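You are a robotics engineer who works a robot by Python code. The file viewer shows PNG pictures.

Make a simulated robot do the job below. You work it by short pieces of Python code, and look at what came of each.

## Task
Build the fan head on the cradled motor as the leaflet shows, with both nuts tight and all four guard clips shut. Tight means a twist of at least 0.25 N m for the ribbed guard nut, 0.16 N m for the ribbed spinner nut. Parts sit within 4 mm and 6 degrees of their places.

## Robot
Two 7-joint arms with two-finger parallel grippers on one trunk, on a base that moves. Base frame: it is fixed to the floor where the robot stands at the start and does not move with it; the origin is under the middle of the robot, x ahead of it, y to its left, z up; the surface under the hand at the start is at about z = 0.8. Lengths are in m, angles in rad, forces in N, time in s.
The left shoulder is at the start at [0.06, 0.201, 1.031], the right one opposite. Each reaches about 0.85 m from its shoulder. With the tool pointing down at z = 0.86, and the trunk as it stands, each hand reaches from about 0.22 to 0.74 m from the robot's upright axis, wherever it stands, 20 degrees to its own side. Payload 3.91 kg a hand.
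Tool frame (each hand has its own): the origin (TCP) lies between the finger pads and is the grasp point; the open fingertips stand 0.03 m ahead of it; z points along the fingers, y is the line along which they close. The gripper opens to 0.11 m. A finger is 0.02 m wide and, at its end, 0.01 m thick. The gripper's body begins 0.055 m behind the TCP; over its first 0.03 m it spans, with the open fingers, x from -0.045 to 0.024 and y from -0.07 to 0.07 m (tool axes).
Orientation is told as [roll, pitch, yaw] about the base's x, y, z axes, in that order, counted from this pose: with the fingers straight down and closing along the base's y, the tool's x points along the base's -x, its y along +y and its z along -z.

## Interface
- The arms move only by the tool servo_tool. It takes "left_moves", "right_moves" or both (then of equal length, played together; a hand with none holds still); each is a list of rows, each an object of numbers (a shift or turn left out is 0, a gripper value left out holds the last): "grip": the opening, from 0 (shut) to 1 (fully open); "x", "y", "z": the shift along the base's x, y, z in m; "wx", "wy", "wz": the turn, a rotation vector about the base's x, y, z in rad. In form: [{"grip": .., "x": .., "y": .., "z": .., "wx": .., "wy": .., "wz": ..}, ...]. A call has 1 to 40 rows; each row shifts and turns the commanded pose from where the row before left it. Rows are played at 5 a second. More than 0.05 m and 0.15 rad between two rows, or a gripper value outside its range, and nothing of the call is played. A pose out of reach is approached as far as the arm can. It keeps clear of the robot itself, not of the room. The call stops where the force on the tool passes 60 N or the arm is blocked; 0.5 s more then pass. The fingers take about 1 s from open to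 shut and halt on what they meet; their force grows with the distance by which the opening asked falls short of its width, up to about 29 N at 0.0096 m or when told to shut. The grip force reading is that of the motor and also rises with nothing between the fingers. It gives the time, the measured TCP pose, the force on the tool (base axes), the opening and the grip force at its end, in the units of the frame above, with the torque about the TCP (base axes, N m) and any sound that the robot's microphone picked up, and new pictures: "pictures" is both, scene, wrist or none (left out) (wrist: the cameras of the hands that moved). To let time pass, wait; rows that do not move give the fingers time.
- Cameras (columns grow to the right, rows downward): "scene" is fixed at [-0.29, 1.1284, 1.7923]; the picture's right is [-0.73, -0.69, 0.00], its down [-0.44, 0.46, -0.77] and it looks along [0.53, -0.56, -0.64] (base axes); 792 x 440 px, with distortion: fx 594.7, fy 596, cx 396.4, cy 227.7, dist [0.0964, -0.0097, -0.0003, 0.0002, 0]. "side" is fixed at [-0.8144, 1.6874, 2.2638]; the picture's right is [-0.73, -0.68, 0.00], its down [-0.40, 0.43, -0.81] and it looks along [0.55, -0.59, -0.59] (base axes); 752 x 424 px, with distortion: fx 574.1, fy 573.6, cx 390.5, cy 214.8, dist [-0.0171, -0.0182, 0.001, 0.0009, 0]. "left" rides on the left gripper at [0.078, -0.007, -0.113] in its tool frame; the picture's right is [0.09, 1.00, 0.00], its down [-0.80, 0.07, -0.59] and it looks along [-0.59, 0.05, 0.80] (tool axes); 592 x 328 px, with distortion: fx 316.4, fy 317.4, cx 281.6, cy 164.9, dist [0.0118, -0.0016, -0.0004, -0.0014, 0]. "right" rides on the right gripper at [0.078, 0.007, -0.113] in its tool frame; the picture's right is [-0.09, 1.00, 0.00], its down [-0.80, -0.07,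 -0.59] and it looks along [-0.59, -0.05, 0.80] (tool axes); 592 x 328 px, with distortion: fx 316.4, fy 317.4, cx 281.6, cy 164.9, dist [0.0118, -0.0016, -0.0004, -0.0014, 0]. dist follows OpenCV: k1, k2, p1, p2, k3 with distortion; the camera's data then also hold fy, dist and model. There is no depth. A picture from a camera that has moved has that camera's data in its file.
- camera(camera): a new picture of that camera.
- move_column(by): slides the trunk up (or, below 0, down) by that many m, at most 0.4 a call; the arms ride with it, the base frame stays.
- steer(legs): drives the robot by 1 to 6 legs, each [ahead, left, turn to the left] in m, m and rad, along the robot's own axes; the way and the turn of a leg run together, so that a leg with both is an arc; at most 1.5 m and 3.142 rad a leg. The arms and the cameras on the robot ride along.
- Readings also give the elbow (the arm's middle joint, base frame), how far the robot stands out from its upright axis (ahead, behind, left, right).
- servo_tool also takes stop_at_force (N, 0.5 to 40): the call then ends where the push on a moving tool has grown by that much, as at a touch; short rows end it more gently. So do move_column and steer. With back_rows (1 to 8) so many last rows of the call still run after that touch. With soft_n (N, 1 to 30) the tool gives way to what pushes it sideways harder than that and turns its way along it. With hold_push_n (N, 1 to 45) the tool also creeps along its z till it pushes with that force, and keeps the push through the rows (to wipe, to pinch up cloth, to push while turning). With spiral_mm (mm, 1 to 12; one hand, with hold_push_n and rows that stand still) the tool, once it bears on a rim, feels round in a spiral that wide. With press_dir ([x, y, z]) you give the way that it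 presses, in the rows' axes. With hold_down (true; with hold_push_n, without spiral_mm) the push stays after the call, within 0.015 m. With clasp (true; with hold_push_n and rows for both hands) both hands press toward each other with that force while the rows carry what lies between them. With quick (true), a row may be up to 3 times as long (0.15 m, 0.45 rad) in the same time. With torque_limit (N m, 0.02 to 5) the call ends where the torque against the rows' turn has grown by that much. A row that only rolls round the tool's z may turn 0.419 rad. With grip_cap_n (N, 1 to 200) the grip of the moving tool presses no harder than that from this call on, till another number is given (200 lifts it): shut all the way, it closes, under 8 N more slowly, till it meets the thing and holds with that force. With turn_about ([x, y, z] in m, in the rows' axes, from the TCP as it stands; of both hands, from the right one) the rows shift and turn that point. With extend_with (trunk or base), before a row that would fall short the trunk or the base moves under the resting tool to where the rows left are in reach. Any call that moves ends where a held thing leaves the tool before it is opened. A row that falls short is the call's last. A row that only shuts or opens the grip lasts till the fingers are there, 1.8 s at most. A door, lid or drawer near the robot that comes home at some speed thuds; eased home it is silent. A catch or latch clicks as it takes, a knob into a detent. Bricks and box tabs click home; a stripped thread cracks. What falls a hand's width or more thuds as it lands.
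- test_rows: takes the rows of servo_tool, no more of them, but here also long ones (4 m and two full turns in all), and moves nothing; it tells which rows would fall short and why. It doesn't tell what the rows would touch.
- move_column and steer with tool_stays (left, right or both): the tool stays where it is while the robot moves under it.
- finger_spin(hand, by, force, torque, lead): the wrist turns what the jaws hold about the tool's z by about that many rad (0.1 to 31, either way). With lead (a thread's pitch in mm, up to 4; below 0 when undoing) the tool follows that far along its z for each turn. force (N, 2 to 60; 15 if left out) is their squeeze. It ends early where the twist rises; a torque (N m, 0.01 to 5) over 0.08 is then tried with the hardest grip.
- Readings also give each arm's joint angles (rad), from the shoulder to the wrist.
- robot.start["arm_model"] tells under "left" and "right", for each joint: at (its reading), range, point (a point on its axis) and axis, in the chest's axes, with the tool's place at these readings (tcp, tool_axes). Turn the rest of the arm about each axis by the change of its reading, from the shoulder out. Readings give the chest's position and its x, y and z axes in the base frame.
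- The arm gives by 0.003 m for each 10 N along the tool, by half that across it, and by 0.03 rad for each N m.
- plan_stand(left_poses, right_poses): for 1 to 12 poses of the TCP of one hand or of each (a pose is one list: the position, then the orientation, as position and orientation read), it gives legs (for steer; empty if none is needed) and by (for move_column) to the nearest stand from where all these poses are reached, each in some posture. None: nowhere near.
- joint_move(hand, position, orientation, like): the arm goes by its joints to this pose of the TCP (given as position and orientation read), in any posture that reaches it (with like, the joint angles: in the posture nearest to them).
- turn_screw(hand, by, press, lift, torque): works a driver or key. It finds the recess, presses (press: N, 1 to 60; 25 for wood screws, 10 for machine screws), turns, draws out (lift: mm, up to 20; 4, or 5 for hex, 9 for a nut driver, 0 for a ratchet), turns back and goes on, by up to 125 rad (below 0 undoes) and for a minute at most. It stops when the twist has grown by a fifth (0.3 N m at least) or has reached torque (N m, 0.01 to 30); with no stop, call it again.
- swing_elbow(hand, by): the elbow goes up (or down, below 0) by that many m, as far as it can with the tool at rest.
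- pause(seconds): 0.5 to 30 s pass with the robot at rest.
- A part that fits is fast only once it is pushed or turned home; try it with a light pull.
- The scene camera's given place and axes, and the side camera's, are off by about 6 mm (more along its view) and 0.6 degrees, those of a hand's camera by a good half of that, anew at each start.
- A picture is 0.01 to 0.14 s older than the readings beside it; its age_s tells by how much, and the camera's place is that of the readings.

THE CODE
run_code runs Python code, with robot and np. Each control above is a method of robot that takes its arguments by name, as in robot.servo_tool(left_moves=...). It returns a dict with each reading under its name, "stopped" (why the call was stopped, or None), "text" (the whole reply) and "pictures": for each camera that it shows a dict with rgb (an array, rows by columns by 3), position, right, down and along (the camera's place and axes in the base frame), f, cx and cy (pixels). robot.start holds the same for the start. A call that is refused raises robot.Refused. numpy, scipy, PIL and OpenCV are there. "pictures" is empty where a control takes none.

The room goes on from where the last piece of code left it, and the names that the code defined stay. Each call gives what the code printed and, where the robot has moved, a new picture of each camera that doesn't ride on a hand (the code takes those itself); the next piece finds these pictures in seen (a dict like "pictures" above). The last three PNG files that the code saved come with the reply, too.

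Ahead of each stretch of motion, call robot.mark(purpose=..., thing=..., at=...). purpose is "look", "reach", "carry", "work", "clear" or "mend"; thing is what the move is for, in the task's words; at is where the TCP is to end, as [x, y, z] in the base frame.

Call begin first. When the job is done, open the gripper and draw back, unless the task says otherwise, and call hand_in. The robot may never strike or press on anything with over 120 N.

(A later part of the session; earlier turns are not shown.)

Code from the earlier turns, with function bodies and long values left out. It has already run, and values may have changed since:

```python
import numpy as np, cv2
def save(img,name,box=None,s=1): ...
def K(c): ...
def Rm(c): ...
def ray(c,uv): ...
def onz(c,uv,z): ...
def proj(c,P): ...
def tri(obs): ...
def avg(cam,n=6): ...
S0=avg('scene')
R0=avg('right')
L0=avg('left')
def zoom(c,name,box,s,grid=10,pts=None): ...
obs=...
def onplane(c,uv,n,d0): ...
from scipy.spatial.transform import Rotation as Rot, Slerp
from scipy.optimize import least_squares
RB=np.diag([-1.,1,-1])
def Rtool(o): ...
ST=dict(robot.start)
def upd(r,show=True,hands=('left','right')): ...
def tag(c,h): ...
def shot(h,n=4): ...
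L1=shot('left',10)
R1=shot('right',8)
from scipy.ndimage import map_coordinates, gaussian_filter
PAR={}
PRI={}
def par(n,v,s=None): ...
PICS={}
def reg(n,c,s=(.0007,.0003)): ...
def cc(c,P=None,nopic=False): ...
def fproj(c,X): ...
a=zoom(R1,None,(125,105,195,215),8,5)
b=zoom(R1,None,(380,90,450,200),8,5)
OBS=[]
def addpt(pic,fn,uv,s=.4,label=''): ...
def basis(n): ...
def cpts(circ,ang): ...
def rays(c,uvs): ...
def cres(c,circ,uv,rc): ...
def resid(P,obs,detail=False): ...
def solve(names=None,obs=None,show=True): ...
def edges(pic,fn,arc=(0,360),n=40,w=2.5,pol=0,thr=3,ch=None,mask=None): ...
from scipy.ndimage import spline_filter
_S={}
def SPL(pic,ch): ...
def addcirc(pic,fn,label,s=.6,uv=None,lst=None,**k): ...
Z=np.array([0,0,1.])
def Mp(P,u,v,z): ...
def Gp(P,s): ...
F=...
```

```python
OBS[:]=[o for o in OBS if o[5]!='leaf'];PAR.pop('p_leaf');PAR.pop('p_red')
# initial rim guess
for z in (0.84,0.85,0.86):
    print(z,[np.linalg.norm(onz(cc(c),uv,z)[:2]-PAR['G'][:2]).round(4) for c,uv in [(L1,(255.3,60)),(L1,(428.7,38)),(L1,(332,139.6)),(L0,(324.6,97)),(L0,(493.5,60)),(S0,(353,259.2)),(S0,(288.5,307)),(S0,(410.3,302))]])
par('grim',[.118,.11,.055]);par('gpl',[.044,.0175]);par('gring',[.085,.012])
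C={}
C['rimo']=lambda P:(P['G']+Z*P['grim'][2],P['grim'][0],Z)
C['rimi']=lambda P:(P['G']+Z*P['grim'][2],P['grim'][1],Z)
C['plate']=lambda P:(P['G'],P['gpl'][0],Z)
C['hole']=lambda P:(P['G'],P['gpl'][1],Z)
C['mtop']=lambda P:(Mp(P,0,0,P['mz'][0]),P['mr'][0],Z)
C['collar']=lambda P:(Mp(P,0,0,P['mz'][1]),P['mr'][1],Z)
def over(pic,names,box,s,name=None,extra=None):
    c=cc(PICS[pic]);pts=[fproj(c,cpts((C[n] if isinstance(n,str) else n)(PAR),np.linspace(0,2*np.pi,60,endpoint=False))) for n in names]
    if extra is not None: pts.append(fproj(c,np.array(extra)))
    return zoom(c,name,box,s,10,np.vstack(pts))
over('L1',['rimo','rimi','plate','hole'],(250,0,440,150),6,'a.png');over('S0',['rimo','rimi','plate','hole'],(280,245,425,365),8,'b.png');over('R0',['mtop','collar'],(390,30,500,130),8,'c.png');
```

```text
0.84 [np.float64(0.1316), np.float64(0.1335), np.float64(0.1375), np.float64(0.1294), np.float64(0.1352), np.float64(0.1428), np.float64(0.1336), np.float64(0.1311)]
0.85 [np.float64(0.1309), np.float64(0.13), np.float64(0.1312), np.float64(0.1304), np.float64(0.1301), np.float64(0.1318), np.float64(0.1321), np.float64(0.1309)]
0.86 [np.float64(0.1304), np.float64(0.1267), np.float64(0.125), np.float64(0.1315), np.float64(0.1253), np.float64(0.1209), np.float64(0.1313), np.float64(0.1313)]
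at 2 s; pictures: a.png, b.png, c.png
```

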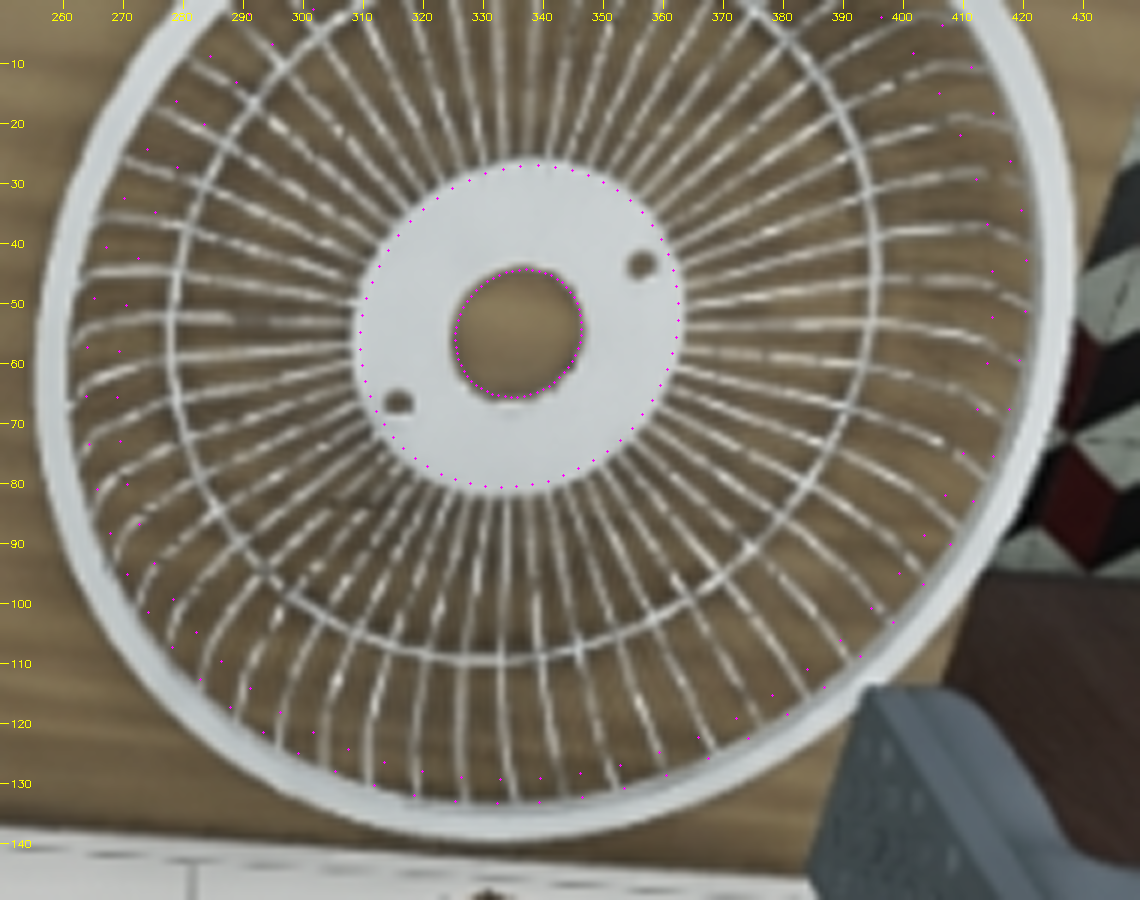

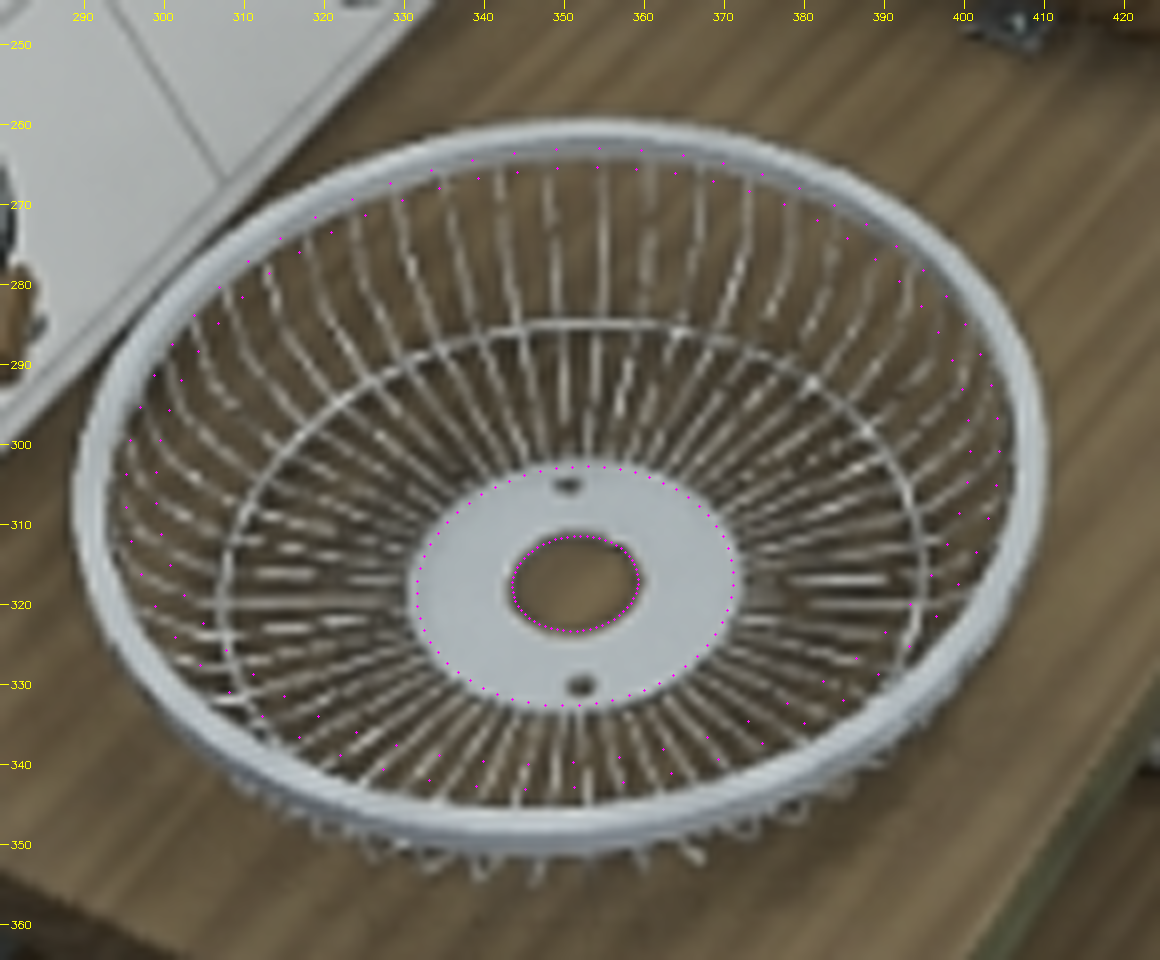

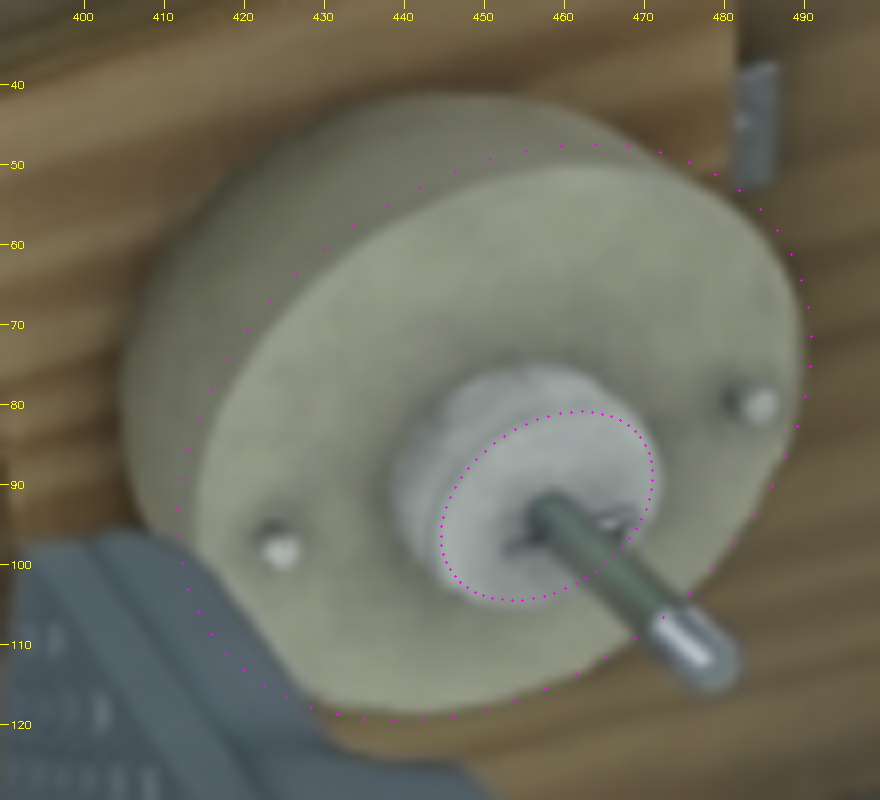

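```python
from scipy.interpolate import PchipInterpolator, CubicSpline
def pose(h): return np.array(ST[h+'_position'],float),Rtool(ST[h+'_orientation'])
def Ry(yaw,roll=0,pitch=0): return Rtool([roll,pitch,yaw])
def path(h,way,grip=None,vmax=.04,wmax=.12,n=None,start=None,gspan=(0,.7),nmin=2):
    """way: list of (pos,R); smooth rows from present pose through them"""
    p0,R0_=start or pose(h)
    Ps=[p0]+[np.array(w[0],float) for w in way];Rs=[R0_]+[w[1] for w in way]
    rv=[np.zeros(3)]
    seg=[max(np.linalg.norm(Ps[i+1]-Ps[i])/vmax,Rot.from_matrix(Rs[i+1]@Rs[i].T).magnitude()/wmax,1e-6) for i in range(len(way))]
    s=np.r_[0,np.cumsum(seg)];fp=PchipInterpolator(s,np.array(Ps));fr=Slerp(s,Rot.from_matrix(np.array(Rs)))
    N=n or max(nmin,int(np.ceil(s[-1]+1.5)))
    while True:
        ramp=min(2.5,N/2);t=np.arange(N)+.5;v=np.minimum(1,np.minimum(t,N-t)/ramp);u=np.r_[0,np.cumsum(v)];u=np.clip(u/u[-1]*s[-1],0,s[-1])
        P=fp(u);R=fr(u);dP=np.diff(P,axis=0);dR=(R[1:]*R[:-1].inv()).as_rotvec()
        if n or (np.linalg.norm(dP,axis=1).max()<=min(.049,vmax*1.2) and np.linalg.norm(dR,axis=1).max()<=min(.148,wmax*1.2)):break
        N+=1
    rows=[dict(x=float(a[0]),y=float(a[1]),z=float(a[2]),wx=float(b[0]),wy=float(b[1]),wz=float(b[2])) for a,b in zip(dP,dR)]
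    if grip is not None:
        g0=min(1,ST[h+'_gripper_width']/.11)
        for i,r in enumerate(rows):
            f=np.clip(((i+1)/N-gspan[0])/(gspan[1]-gspan[0]),0,1)
            if f>0: r['grip']=float(g0+(grip-g0)*f)
    return rows
def go(h,way,grip=None,test=True,hold=0,sv={},**k):
    rows=path(h,way,grip,**k)+[{'x':0.}]*hold
    if test:
        t=robot.test_rows(**{h+'_moves':rows})['text']
        if 'short' in t and 'no row' not in t.lower(): print('TEST:',t);return None
    return upd(robot.servo_tool(**{h+'_moves':rows},**sv),hands=(h,))
PAR['grim'][:]=[.1305,.122,.055]
ga=PAR['gyaw'][0];gp=PAR['G'][:2]+.126*np.array([np.cos(ga),np.sin(ga)]);gy=ga-np.pi/2
rows=path('left',[([*gp,.91],Ry(gy))],.33)
print(len(rows),robot.test_rows(left_moves=rows)['text'])
```

```text
11 every row is in reach
at 2 s; pictures: scene, side
```

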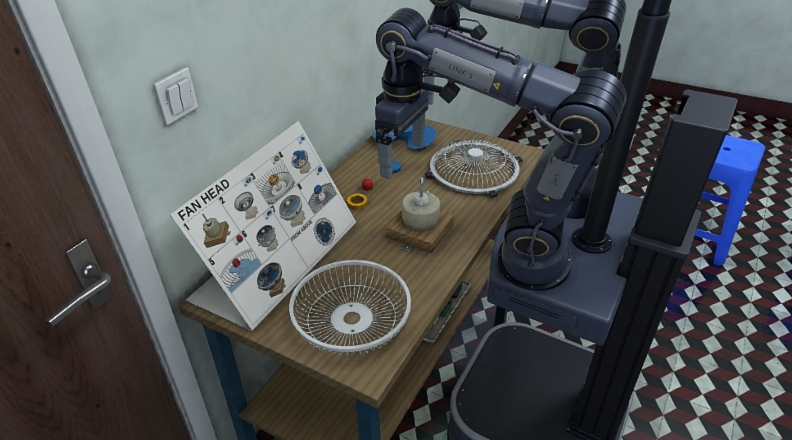

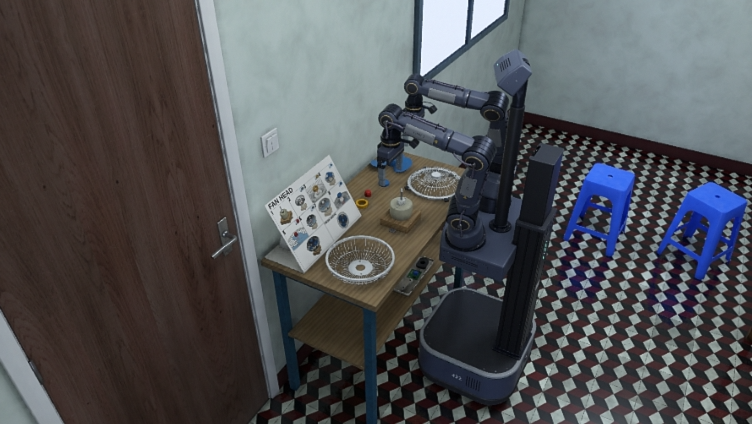

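```python
def go(h,way,grip=None,test=True,hold=0,sv={},**k):
    rows=path(h,way,grip,**k)+[{'x':0.}]*hold
    if test:
        t=robot.test_rows(**{h+'_moves':rows})['text']
        if 'every row is in reach' not in t: print('TEST:',t);raise RuntimeError('reach')
    return upd(robot.servo_tool(**{h+'_moves':rows},**sv),hands=(h,))
robot.mark(purpose='reach',thing='rear guard',at=[float(gp[0]),float(gp[1]),.865])
go('left',[([*gp,.91],Ry(gy))],.33)
L2=shot('left',8);reg('L2',L2)
over('L2',['rimo','rimi','plate','hole'],(0,0,400,230),3,'a.png',[F['h1'](PAR),F['h2'](PAR)]);
```

```text
t 5.0 stopped: None
  left [0.3025, 0.6262, 0.9112] [0.001, 0.002, 0.864] F [-0.1, 0.3, -0.5] T [-0.01, 0.02, 0.01] w 0.0358 gf 0.1 q [0.621, 0.26, -0.304, 1.758, -0.183, 0.864, -0.185]
  > left joints allow a turn about the tool's z of: [2.967, -4.189]
at 5 s; pictures: scene, side, a.png
```

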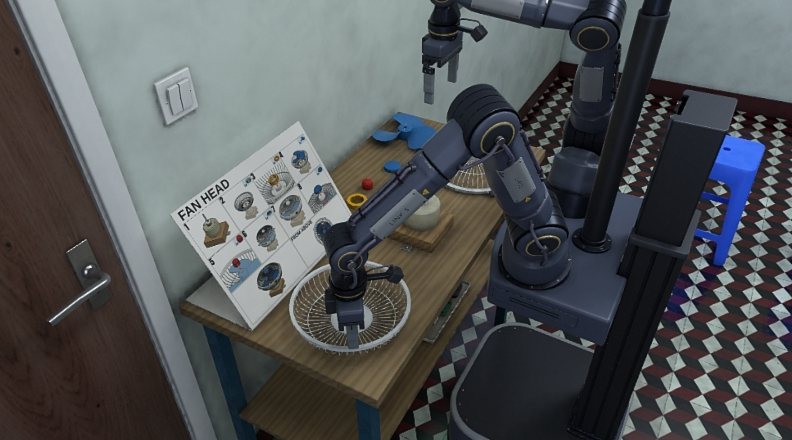

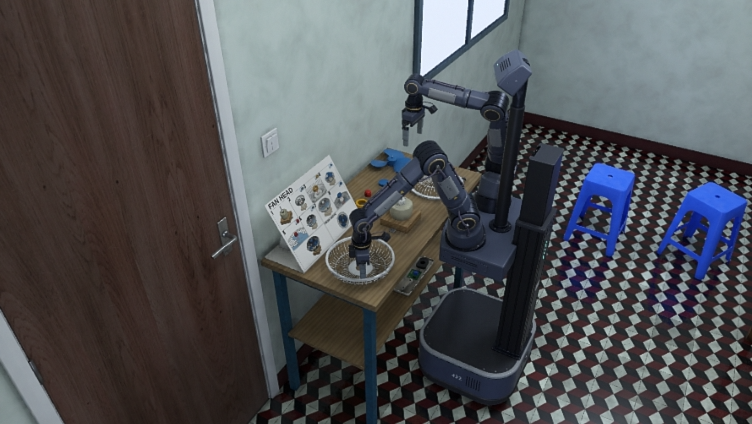

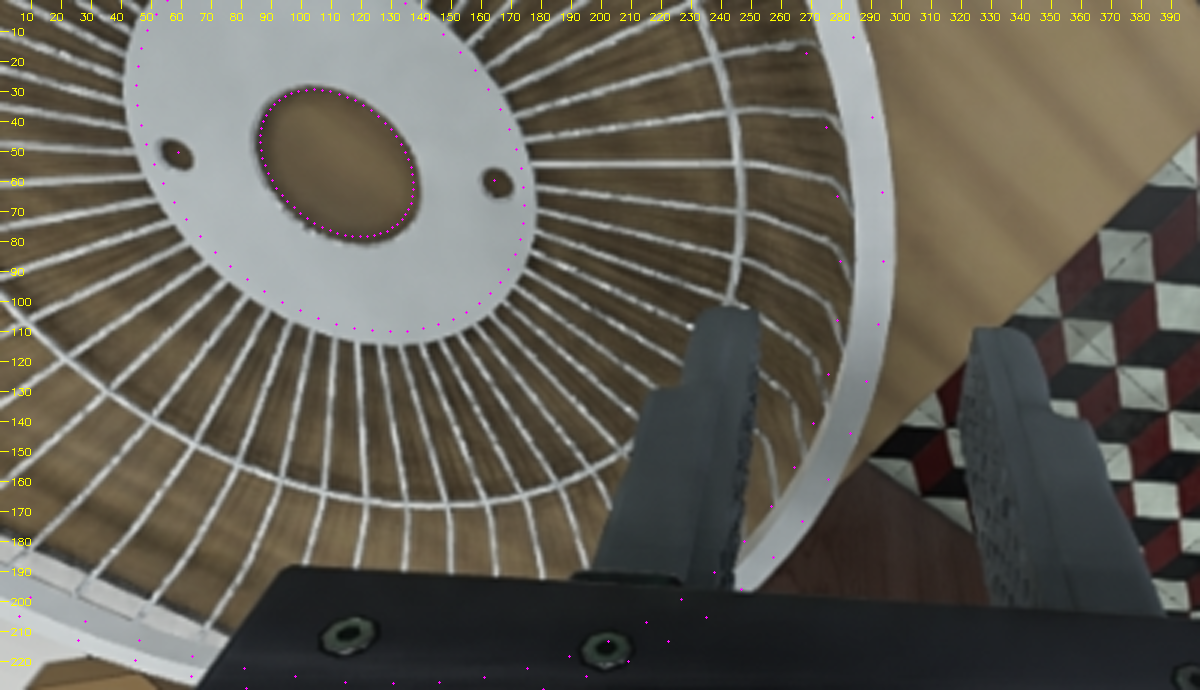

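```python
for n in ['L0','L1','L2','R0','R1']:
    c=PICS[n];print(n,(c['tR'].T@(c['position']-c['tp'])).round(4),(c['R']@c['tR']).round(4).ravel())
print(ST['robot x, y, heading'],ST['chest position'],ST['right_position'])
print(robot.camera(camera='left').keys())
zoom(L2,'a.png',(0,100,320,240),4);
```

```text
L0 [ 0.079  -0.0064 -0.114 ] [ 8.920e-02  9.960e-01 -9.000e-04 -8.013e-01  7.120e-02 -5.940e-01
 -5.916e-01  5.370e-02  8.045e-01]
L1 [ 0.0778 -0.0074 -0.1144] [ 8.780e-02  9.961e-01  5.000e-04 -8.015e-01  7.090e-02 -5.937e-01
 -5.915e-01  5.180e-02  8.047e-01]
L2 [ 0.0775 -0.0073 -0.1155] [ 8.860e-02  9.961e-01  6.000e-04 -8.007e-01  7.160e-02 -5.947e-01
 -5.924e-01  5.220e-02  8.039e-01]
R0 [ 0.0772  0.0064 -0.1126] [-0.0877  0.9961 -0.0018 -0.8006 -0.0715 -0.5949 -0.5927 -0.0507  0.8038]
R1 [ 0.0781  0.0057 -0.1118] [-8.930e-02  9.960e-01  6.000e-04 -8.005e-01 -7.140e-02 -5.950e-01
 -5.926e-01 -5.360e-02  8.037e-01]
[0.1418, 0.0375, 0.247] [0.1458, 0.0394, 1.0294] [0.5126, 0.1282, 1.1804]
dict_keys(['stopped', 'text', 'taken', 'pictures'])
at 5 s; pictures: a.png
```

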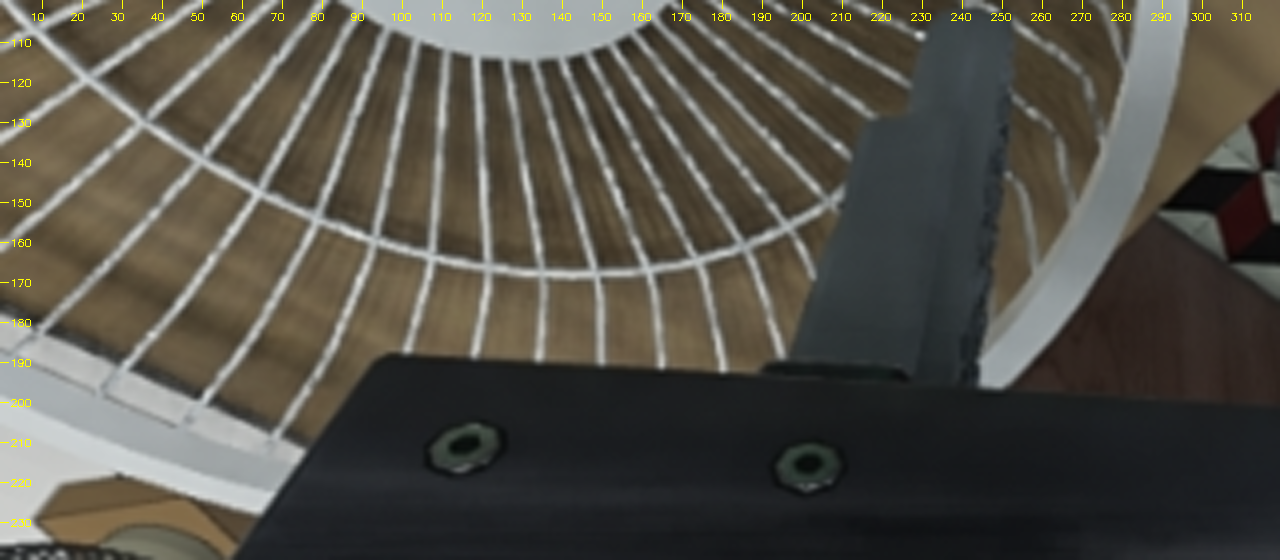

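```python
def mount(h):
    s=1 if h=='left' else -1
    rt=np.array([s*.0885,.9961,0]);rt/=np.linalg.norm(rt);al=np.array([-.5920,s*.0526,.8042]);al-=rt*(al@rt);al/=np.linalg.norm(al)
    return np.array([.078,-s*.0069,-.1132]),np.array([rt,np.cross(al,rt),al])
def tag(c,h):
    c['hand']=h;t,Rc=mount(h);c['tR']=Rm(c).T@Rc;c['tp']=np.array(c['position'])-c['tR']@t;return c
def ori(R): return Rot.from_matrix(R@RB).as_euler('xyz')
for n in ['L0','L1','L2','R0','R1']:
    c=tag(PICS[n],PICS[n]['hand']);print(n,c['tp'].round(4),ori(c['tR']).round(4))
c=shot('right',1);print(c['tp'].round(4),ori(c['tR']).round(4))
addpt('L2',F['h1'],(165.4,60.5),.5,'h1');addpt('L2',F['h2'],(58.5,50.9),.5,'h2')
PAR['gpl'][:]=[.046,.0185];PAR['grim'][:]=[.1315,.1235,.057]
def gedges():
    for p in ['L0','L1','L2','S0']:
        addcirc(p,C['hole'],'hole',pol=1,n=24,thr=15,s=.7)
    addcirc('L1',C['rimo'],'rimo',pol=-1,arc=(-60,100),n=24,thr=15,w=3)
    addcirc('L0',C['rimo'],'rimo',pol=-1,arc=(60,150),n=14,thr=15,w=3)
    addcirc('L0',C['rimo'],'rimo2',pol=-1,arc=(-70,0),n=14,thr=15,w=3)
    addcirc('S0',C['rimo'],'rimo',pol=-1,arc=(-120,40),n=24,thr=15,w=3)
    addcirc('L2',C['rimo'],'rimo',pol=-1,arc=(130,178),n=14,thr=10,w=6)
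gedges()
PAR['mr'][:]=[.048,.017];PAR['mz'][:2]=[.892,.912]
def medges():
    addcirc('R0',C['mtop'],'mtop',pol=-1,arc=(-50,235),n=30,thr=5)
    addcirc('L1',C['mtop'],'mtop',pol=-1,arc=(-10,270),n=30,thr=5)
    addcirc('L0',C['mtop'],'mtop',pol=-1,arc=(30,200),n=20,thr=5)
    addcirc('R0',C['collar'],'collar',pol=-1,arc=(60,330),n=16,thr=5,w=1.5)
    addcirc('L1',C['collar'],'collar',pol=-1,arc=(0,270),n=16,thr=5,w=1.5)
medges();solve(show=False);gedges();medges();solve();resid(PAR,[o for o in OBS if o[0]=='circ' or o[1]=='L2'],True);
over('L2',['rimo','rimi','plate','hole'],(0,0,400,230),3,'a.png',[F['h1'](PAR),F['h2'](PAR)]);
```

```text
L0 [0.29   0.339  1.2141] [-0.0011 -0.0005  0.0007]
L1 [0.347  0.4354 1.2141] [-0.0015  0.0037  0.2443]
L2 [0.3033 0.6263 0.9135] [4.000e-04 1.500e-03 8.641e-01]
R0 [3.773e-01 1.100e-03 1.181e+00] [ 0.0007 -0.0028 -0.0002]
R1 [0.512  0.1283 1.1801] [-0.0027 -0.0008  0.2442]
[0.5114 0.1277 1.1812] [-0.0013 -0.0003  0.2457]
cam_left [-0.0029  0.002   0.0056 -0.0033 -0.0005 -0.0055] +- [1.6 1.5 1.2 0.3 0.4 0.9]
cam_right [-0.0002 -0.0007  0.002   0.0011 -0.0017  0.0022] +- [2.1 2.5 1.4 0.5 0.5 0.9]
cam_scene [-0.002  -0.0037  0.0067  0.0032 -0.0034  0.003 ] +- [3.1 3.  2.6 4.3 4.4 3.4]
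fing [0.0096 0.055  0.0301] +- [0.1 0.3 0.5]
M [0.4881 0.2189] +- [0.8 0.5]
mz [0.8896 0.9111 0.9637 0.899  0.831 ] +- [1.5 1.5 1.4 1.5 1.7]
myaw [0.2509] +- [2.9]
mpin [0.0372] +- [0.2]
mcr [0.064  0.0644] +- [0.3 0.3]
mr [0.0478 0.0169] +- [0.1 0.2]
G [0.3994 0.5476 0.7989] +- [0.6 0.5 1.3]
gyaw [2.4317] +- [5.9]
p_badge [0.7407 0.0578 0.8086] +- [3.3 1.5 4.4]
p_fhub [ 0.5596 -0.1021  0.8559] +- [2.9 2.7 4.1]
p_yel [0.6931 0.2494 0.8116] +- [1.9 1.1 2.6]
grim [0.1309 0.1235 0.0536] +- [4.e-01 1.e+03 5.e-01]
gpl [0.046  0.0187] +- [1.e+03 1.e-01]
gring [0.085 0.012] +- [1000. 1000.]
L2 h1 [0.1 0.1]
L2 h2 [0.3 0.1]
L0 hole ('n', 24, 'mean', np.float64(0.11), 'sd', np.float64(0.16))
L1 hole ('n', 24, 'mean', np.float64(-0.0), 'sd', np.float64(0.18))
L2 hole ('n', 24, 'mean', np.float64(-0.04), 'sd', np.float64(0.22))
S0 hole ('n', 24, 'mean', np.float64(-0.02), 'sd', np.float64(0.13))
L1 rimo ('n', 24, 'mean', np.float64(-0.02), 'sd', np.float64(0.09))
L0 rimo ('n', 14, 'mean', np.float64(-0.01), 'sd', np.float64(0.22))
L0 rimo2 ('n', 14, 'mean', np.float64(0.05), 'sd', np.float64(0.15))
S0 rimo ('n', 24, 'mean', np.float64(0.09), 'sd', np.float64(0.13))
L2 rimo ('n', 10, 'mean', np.float64(-0.08), 'sd', np.float64(0.14))
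R0 mtop ('n', 27, 'mean', np.float64(-0.0), 'sd', np.float64(0.31))
L1 mtop ('n', 30, 'mean', np.float64(-0.05), 'sd', np.float64(0.49))
L0 mtop ('n', 20, 'mean', np.float64(-0.01), 'sd', np.float64(0.6))
R0 collar ('n', 15, 'mean', np.float64(0.01), 'sd', np.float64(0.26))
L1 collar ('n', 15, 'mean', np.float64(-0.01), 'sd', np.float64(0.33))
at 5 s; pictures: a.png
```

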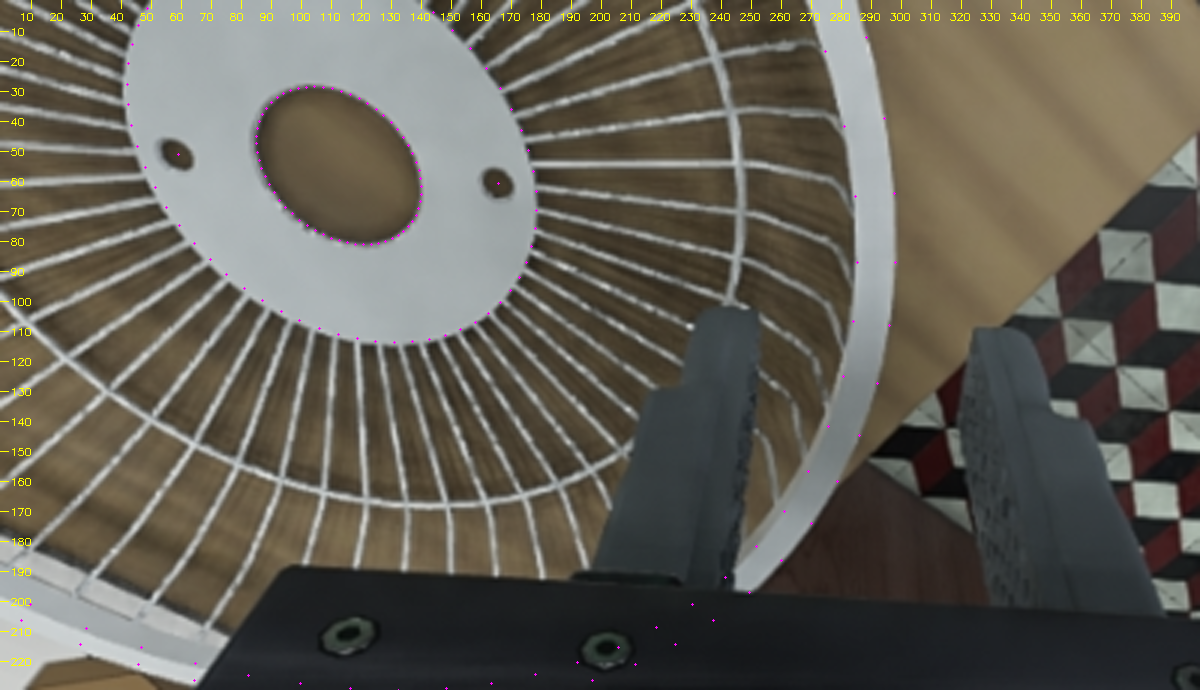

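```python
def tag(c,h):
    c['hand']=h;t,Rc=mount(h);R1_=Rm(c).T@Rc;p1=np.array(c['position'])-R1_@t
    p2,R2_=pose(h)
    if np.linalg.norm(p1-p2)<.004:
        p1=(p1+p2)/2;R1_=Rot.from_matrix([R1_,R2_]).mean().as_matrix()
    c['tp'],c['tR']=p1,R1_;c['position']=p1+R1_@t;c['right'],c['down'],c['along']=Rc@R1_.T;c['R']=Rc@R1_.T
    CUR[h]=(p1,R1_,ST['t'])
    return c
CUR={}
def pose(h):
    if h in CUR and CUR[h][2]==ST['t']: return CUR[h][0].copy(),CUR[h][1].copy()
    return np.array(ST[h+'_position'],float),Rtool(ST[h+'_orientation'])
tag(L2,'left');print(L2['tp'])
for n in list(PRI):
    if n.startswith('pic_'): PRI[n]=(np.zeros(6),np.array([.001]*3+[.0006]*3))
def reg(n,c,s=(.001,.0006)):
    PICS[n]=c;c['name']=n;c['R']=Rm(c)
    if c['hand']!='scene': par('pic_'+n,np.zeros(6),[s[0]]*3+[s[1]]*3)
solve(show=False);print(PAR['G'],PAR['gyaw'],PAR['grim'],PAR['M'],PAR['mz'])
c=cc(L2);G=PAR['G']
for w in [[(168,132.7-0),(103.3,111),(93,160),(71.5,206),(68,211.5)],[(0,0),(96,107.5),(79,154),(49,200),(44.5,205.7)]]:
    p=onz(c,w[1],G[2]);d=p-G;d[2]=0;d/=np.linalg.norm(d);n=np.cross(d,Z)
    print([( (onplane(c,uv,n,n@G)-G)@d).round(4) for uv in w[1:]],[(onplane(c,uv,n,n@G)-G)[2].round(4) for uv in w[1:]])
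c=cc(L2)
for uv in [(20,193),(18,203),(18,209)]:
    print([np.linalg.norm((onz(c,uv,z)-G)[:2]).round(4) for z in (.84,.8425,.845,.8525)])
zoom(S0,'a.png',(283,270,343,350),14,5);
```

```text
[0.30287952 0.6262508  0.91234408]
[0.39936164 0.54747973 0.79764642] [2.43225888] [0.13089702 0.1235     0.05401122] [0.48783304 0.21881687] [0.88980621 0.91127671 0.96387277 0.89921426 0.83115043]
[np.float64(0.0487), np.float64(0.0992), np.float64(0.128), np.float64(0.1294)] [np.float64(0.0), np.float64(0.0041), np.float64(0.0346), np.float64(0.0399)]
[np.float64(0.0484), np.float64(0.0978), np.float64(0.1209), np.float64(0.1218)] [np.float64(-0.0), np.float64(0.0047), np.float64(0.0415), np.float64(0.0472)]
[np.float64(0.1253), np.float64(0.1219), np.float64(0.1184), np.float64(0.1082)]
[np.float64(0.1378), np.float64(0.1342), np.float64(0.1306), np.float64(0.1198)]
[np.float64(0.1449), np.float64(0.1412), np.float64(0.1376), np.float64(0.1265)]
at 5 s; pictures: a.png
```

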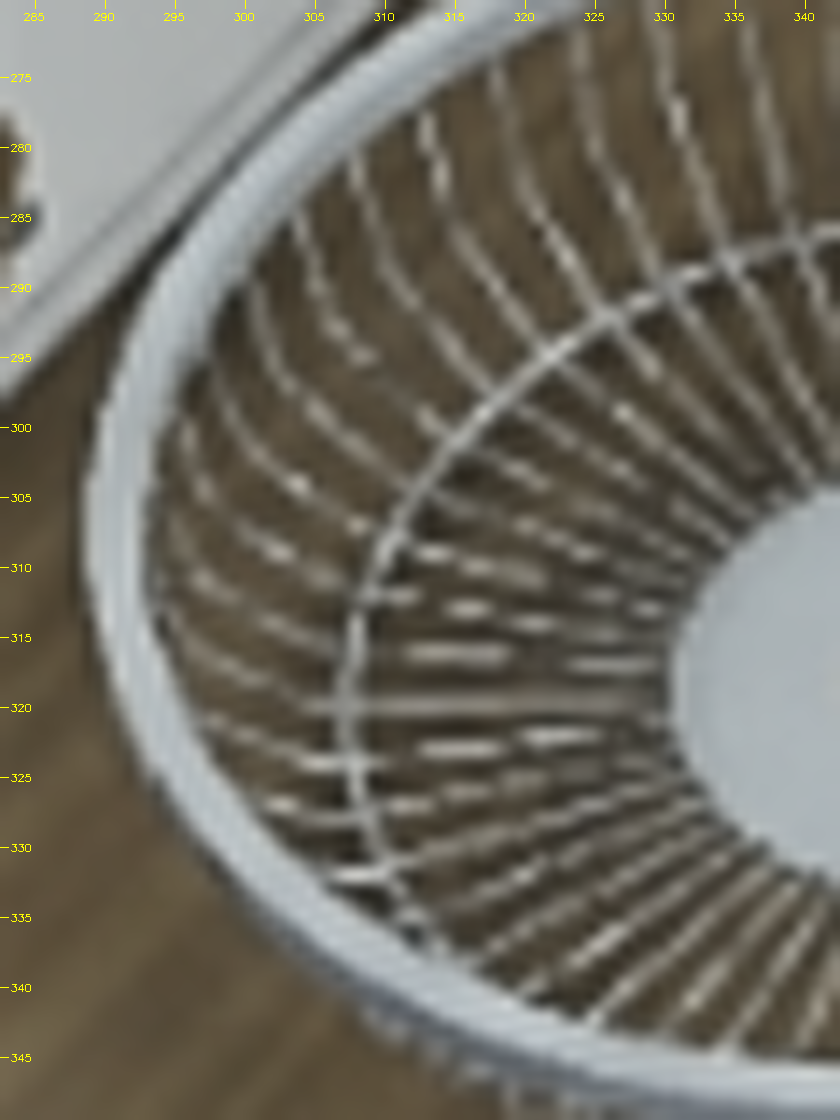

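```python
ga=PAR['gyaw'][0];gp=PAR['G'][:2]+.1268*np.array([np.cos(ga),np.sin(ga)]);gy=ga-np.pi/2
print(gp,gy)
rows=path('left',[([*gp,.868],Ry(gy))],.24,vmax=.02)+[{'grip':0.}]
r=upd(robot.servo_tool(left_moves=rows),hands=('left',))
L3=shot('left',6);reg('L3',L3)
over('L3',['rimo','rimi','plate','hole'],(0,0,400,230),3,'a.png',[F['h1'](PAR),F['h2'](PAR)]);
```

```text
[0.30314631 0.63006817] 0.8614625526880131
t 6.8 stopped: None
  left [0.3027, 0.6306, 0.8675] [-0.006, 0.003, 0.851] F [-0.4, 0.0, 2.5] T [-0.28, -0.22, -0.15] w 0.0098 gf 29.2 q [0.672, 0.361, -0.295, 1.768, -0.141, 0.749, -0.237]
  > left joints allow a turn about the tool's z of: [3.142, -4.189]
at 7 s; pictures: scene, side, a.png
```

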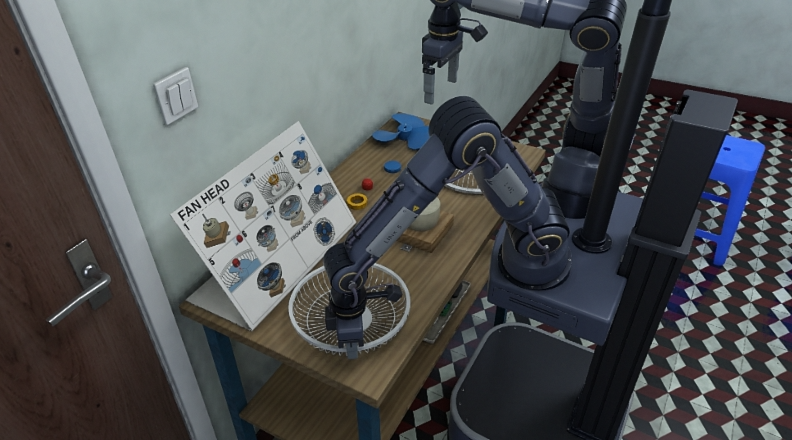

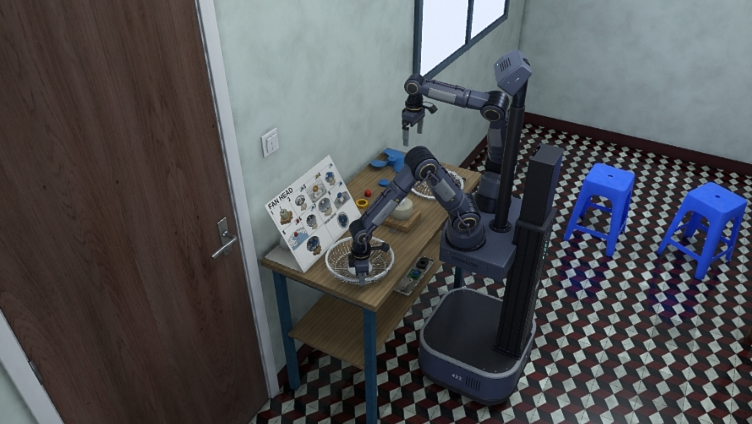

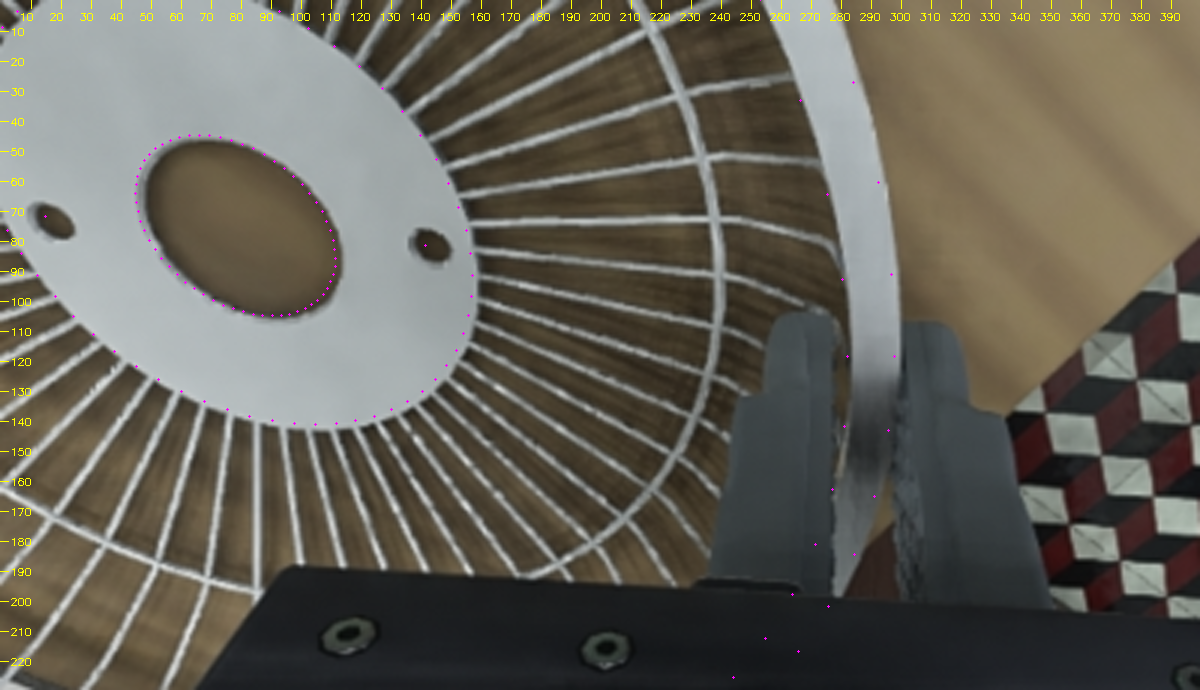

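```python
robot.mark(purpose='carry',thing='rear guard',at=[.456,.342,.965])
p,R=pose('left');t=np.array([np.cos(gy),np.sin(gy),0])
R2=Rot.from_rotvec(-t*.16).as_matrix()@R
go('left',[(p+[0,0,.06]+.003*np.array([np.cos(ga),np.sin(ga),0]),R2)],vmax=.02,wmax=.06,hold=2)
L4=shot('left',6);reg('L4',L4)
zoom(L4,'a.png',(0,0,400,230),3);
```

```text
t 8.4 stopped: None
  left [0.3019, 0.6323, 0.9278] [-0.158, 0.0, 0.86] F [0.3, 0.8, -2.3] T [0.15, 0.19, 0.01] w 0.008 gf 28.9 q [0.756, 0.255, -0.244, 1.679, 0.019, 0.979, -0.394]
  > left joints allow a turn about the tool's z of: [2.793, -4.189]
at 8 s; pictures: scene, side, a.png
```

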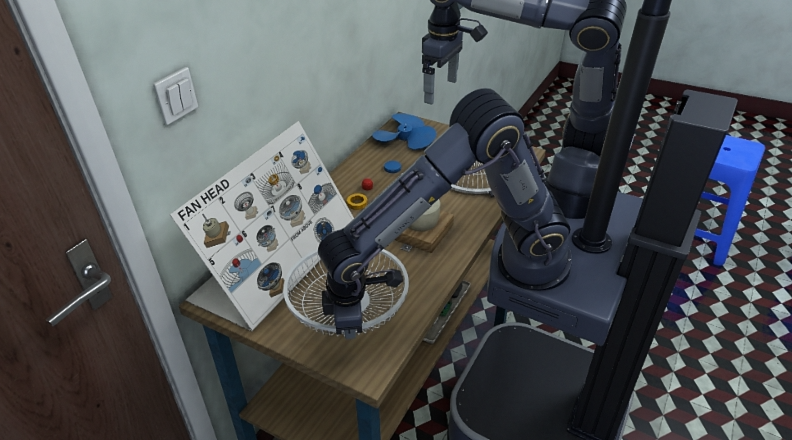

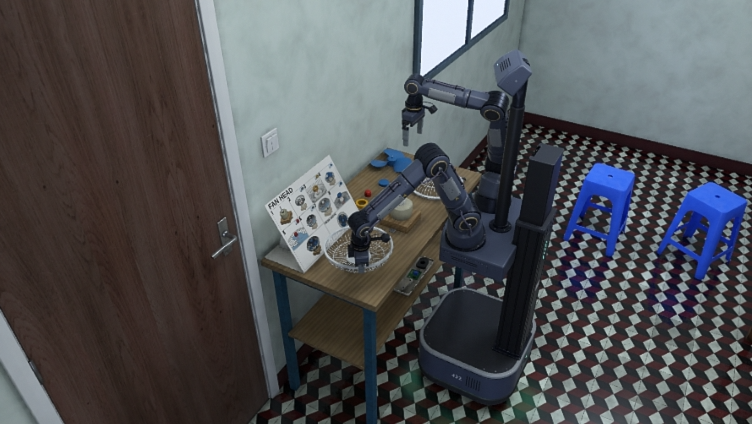

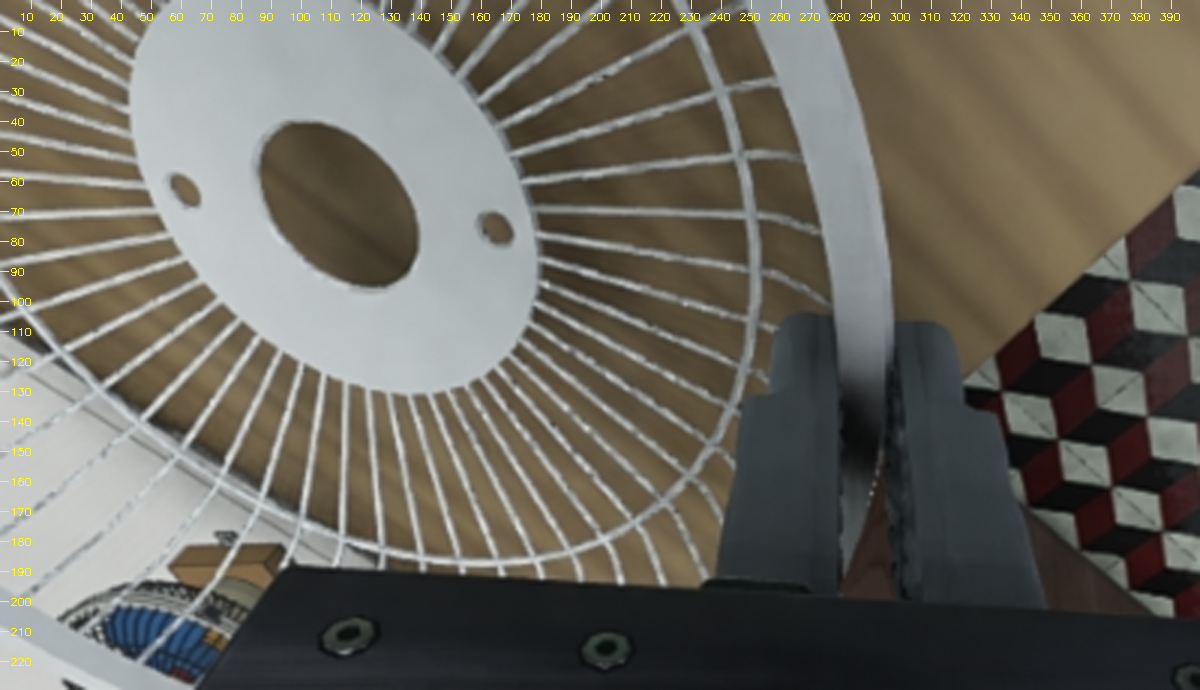

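```python
def sshot(n):
    c=shot('scene',3);c['hand']='scene';reg(n,c);return c
S4=sshot('S4')
addcirc('L2',C['plate'],'plate',pol=-1,n=60,thr=25,w=2);addcirc('L1',C['plate'],'plate',pol=-1,n=60,thr=25,w=2)
solve(['gpl'])
def GR(P,k): return Rot.from_rotvec([P[k][3],P[k][4],0]).as_matrix()@Rot.from_euler('z',P[k][5]).as_matrix()
def gfeat(k):
    d={}
    d['hole']=lambda P:(P[k][:3],P['gpl'][1],GR(P,k)[:,2])
    d['plate']=lambda P:(P[k][:3],P['gpl'][0],GR(P,k)[:,2])
    d['rimo']=lambda P:(P[k][:3]+GR(P,k)[:,2]*P['grim'][2],P['grim'][0],GR(P,k)[:,2])
    d['h1']=lambda P:P[k][:3]+GR(P,k)[:,0]*P['mpin'][0]
    d['h2']=lambda P:P[k][:3]-GR(P,k)[:,0]*P['mpin'][0]
    return d
par('g4',[.398,.548,.852,0,0,ga]);g=gfeat('g4');O4=[]
O4+=[('pt','L4',g['h1'],np.array([164.9,75.6]),.4,'h1'),('pt','L4',g['h2'],np.array([61,63]),.4,'h2')]
addcirc('L4',g['hole'],'hole',uv=[(85,53),(101,39.7),(139.7,76),(123,95.7),(127,51),(95,82)],lst=O4,s=1.5)
addcirc('L4',g['rimo'],'rimo',uv=[(278.3,2),(293.7,60),(297,100)],lst=O4,s=1.5)
addcirc('L4',g['plate'],'plate',uv=[(43,35),(138,131),(179.5,88),(75,102),(145,18)],lst=O4,s=1.5)
solve(['g4'],O4)
for it in range(2):
    addcirc('L4',g['hole'],'hole',pol=1,n=40,thr=15,lst=O4);addcirc('L4',g['plate'],'plate',pol=-1,n=80,thr=25,w=2,lst=O4)
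    addcirc('L4',g['rimo'],'rimo',pol=-1,arc=(148,185),n=14,thr=10,w=3,lst=O4)
    solve(['g4'],O4)
resid(PAR,O4,True)
over('L4',[g['hole'],g['plate'],g['rimo']],(0,0,400,230),3,'a.png',[g['h1'](PAR),g['h2'](PAR)]);over('S4',[g['hole'],g['plate'],g['rimo']],(275,225,425,345),8,'b.png');
```

```text
gpl [0.0464 0.0187] +- [0.1 0.1]
g4 [ 0.4028  0.5514  0.854   0.0416 -0.0295  2.4614] +- [ 2.8  0.4  3.5 20.2 27.4 11.3]
g4 [ 4.0180e-01  5.5160e-01  8.5510e-01  1.6200e-02 -3.0000e-04  2.4644e+00] +- [0.4 0.1 0.4 4.  3.4 5.2]
g4 [4.0200e-01 5.5160e-01 8.5500e-01 1.1300e-02 3.0000e-04 2.4638e+00] +- [0.4 0.1 0.4 4.  3.4 5.2]
L4 h1 [ 0.6 -0. ]
L4 h2 [-0.2  0.1]
L4 hole ('n', 40, 'mean', np.float64(0.5), 'sd', np.float64(0.47))
L4 plate ('n', 50, 'mean', np.float64(0.24), 'sd', np.float64(0.69))
L4 rimo ('n', 8, 'mean', np.float64(-0.42), 'sd', np.float64(0.19))
at 8 s; pictures: a.png, b.png
```

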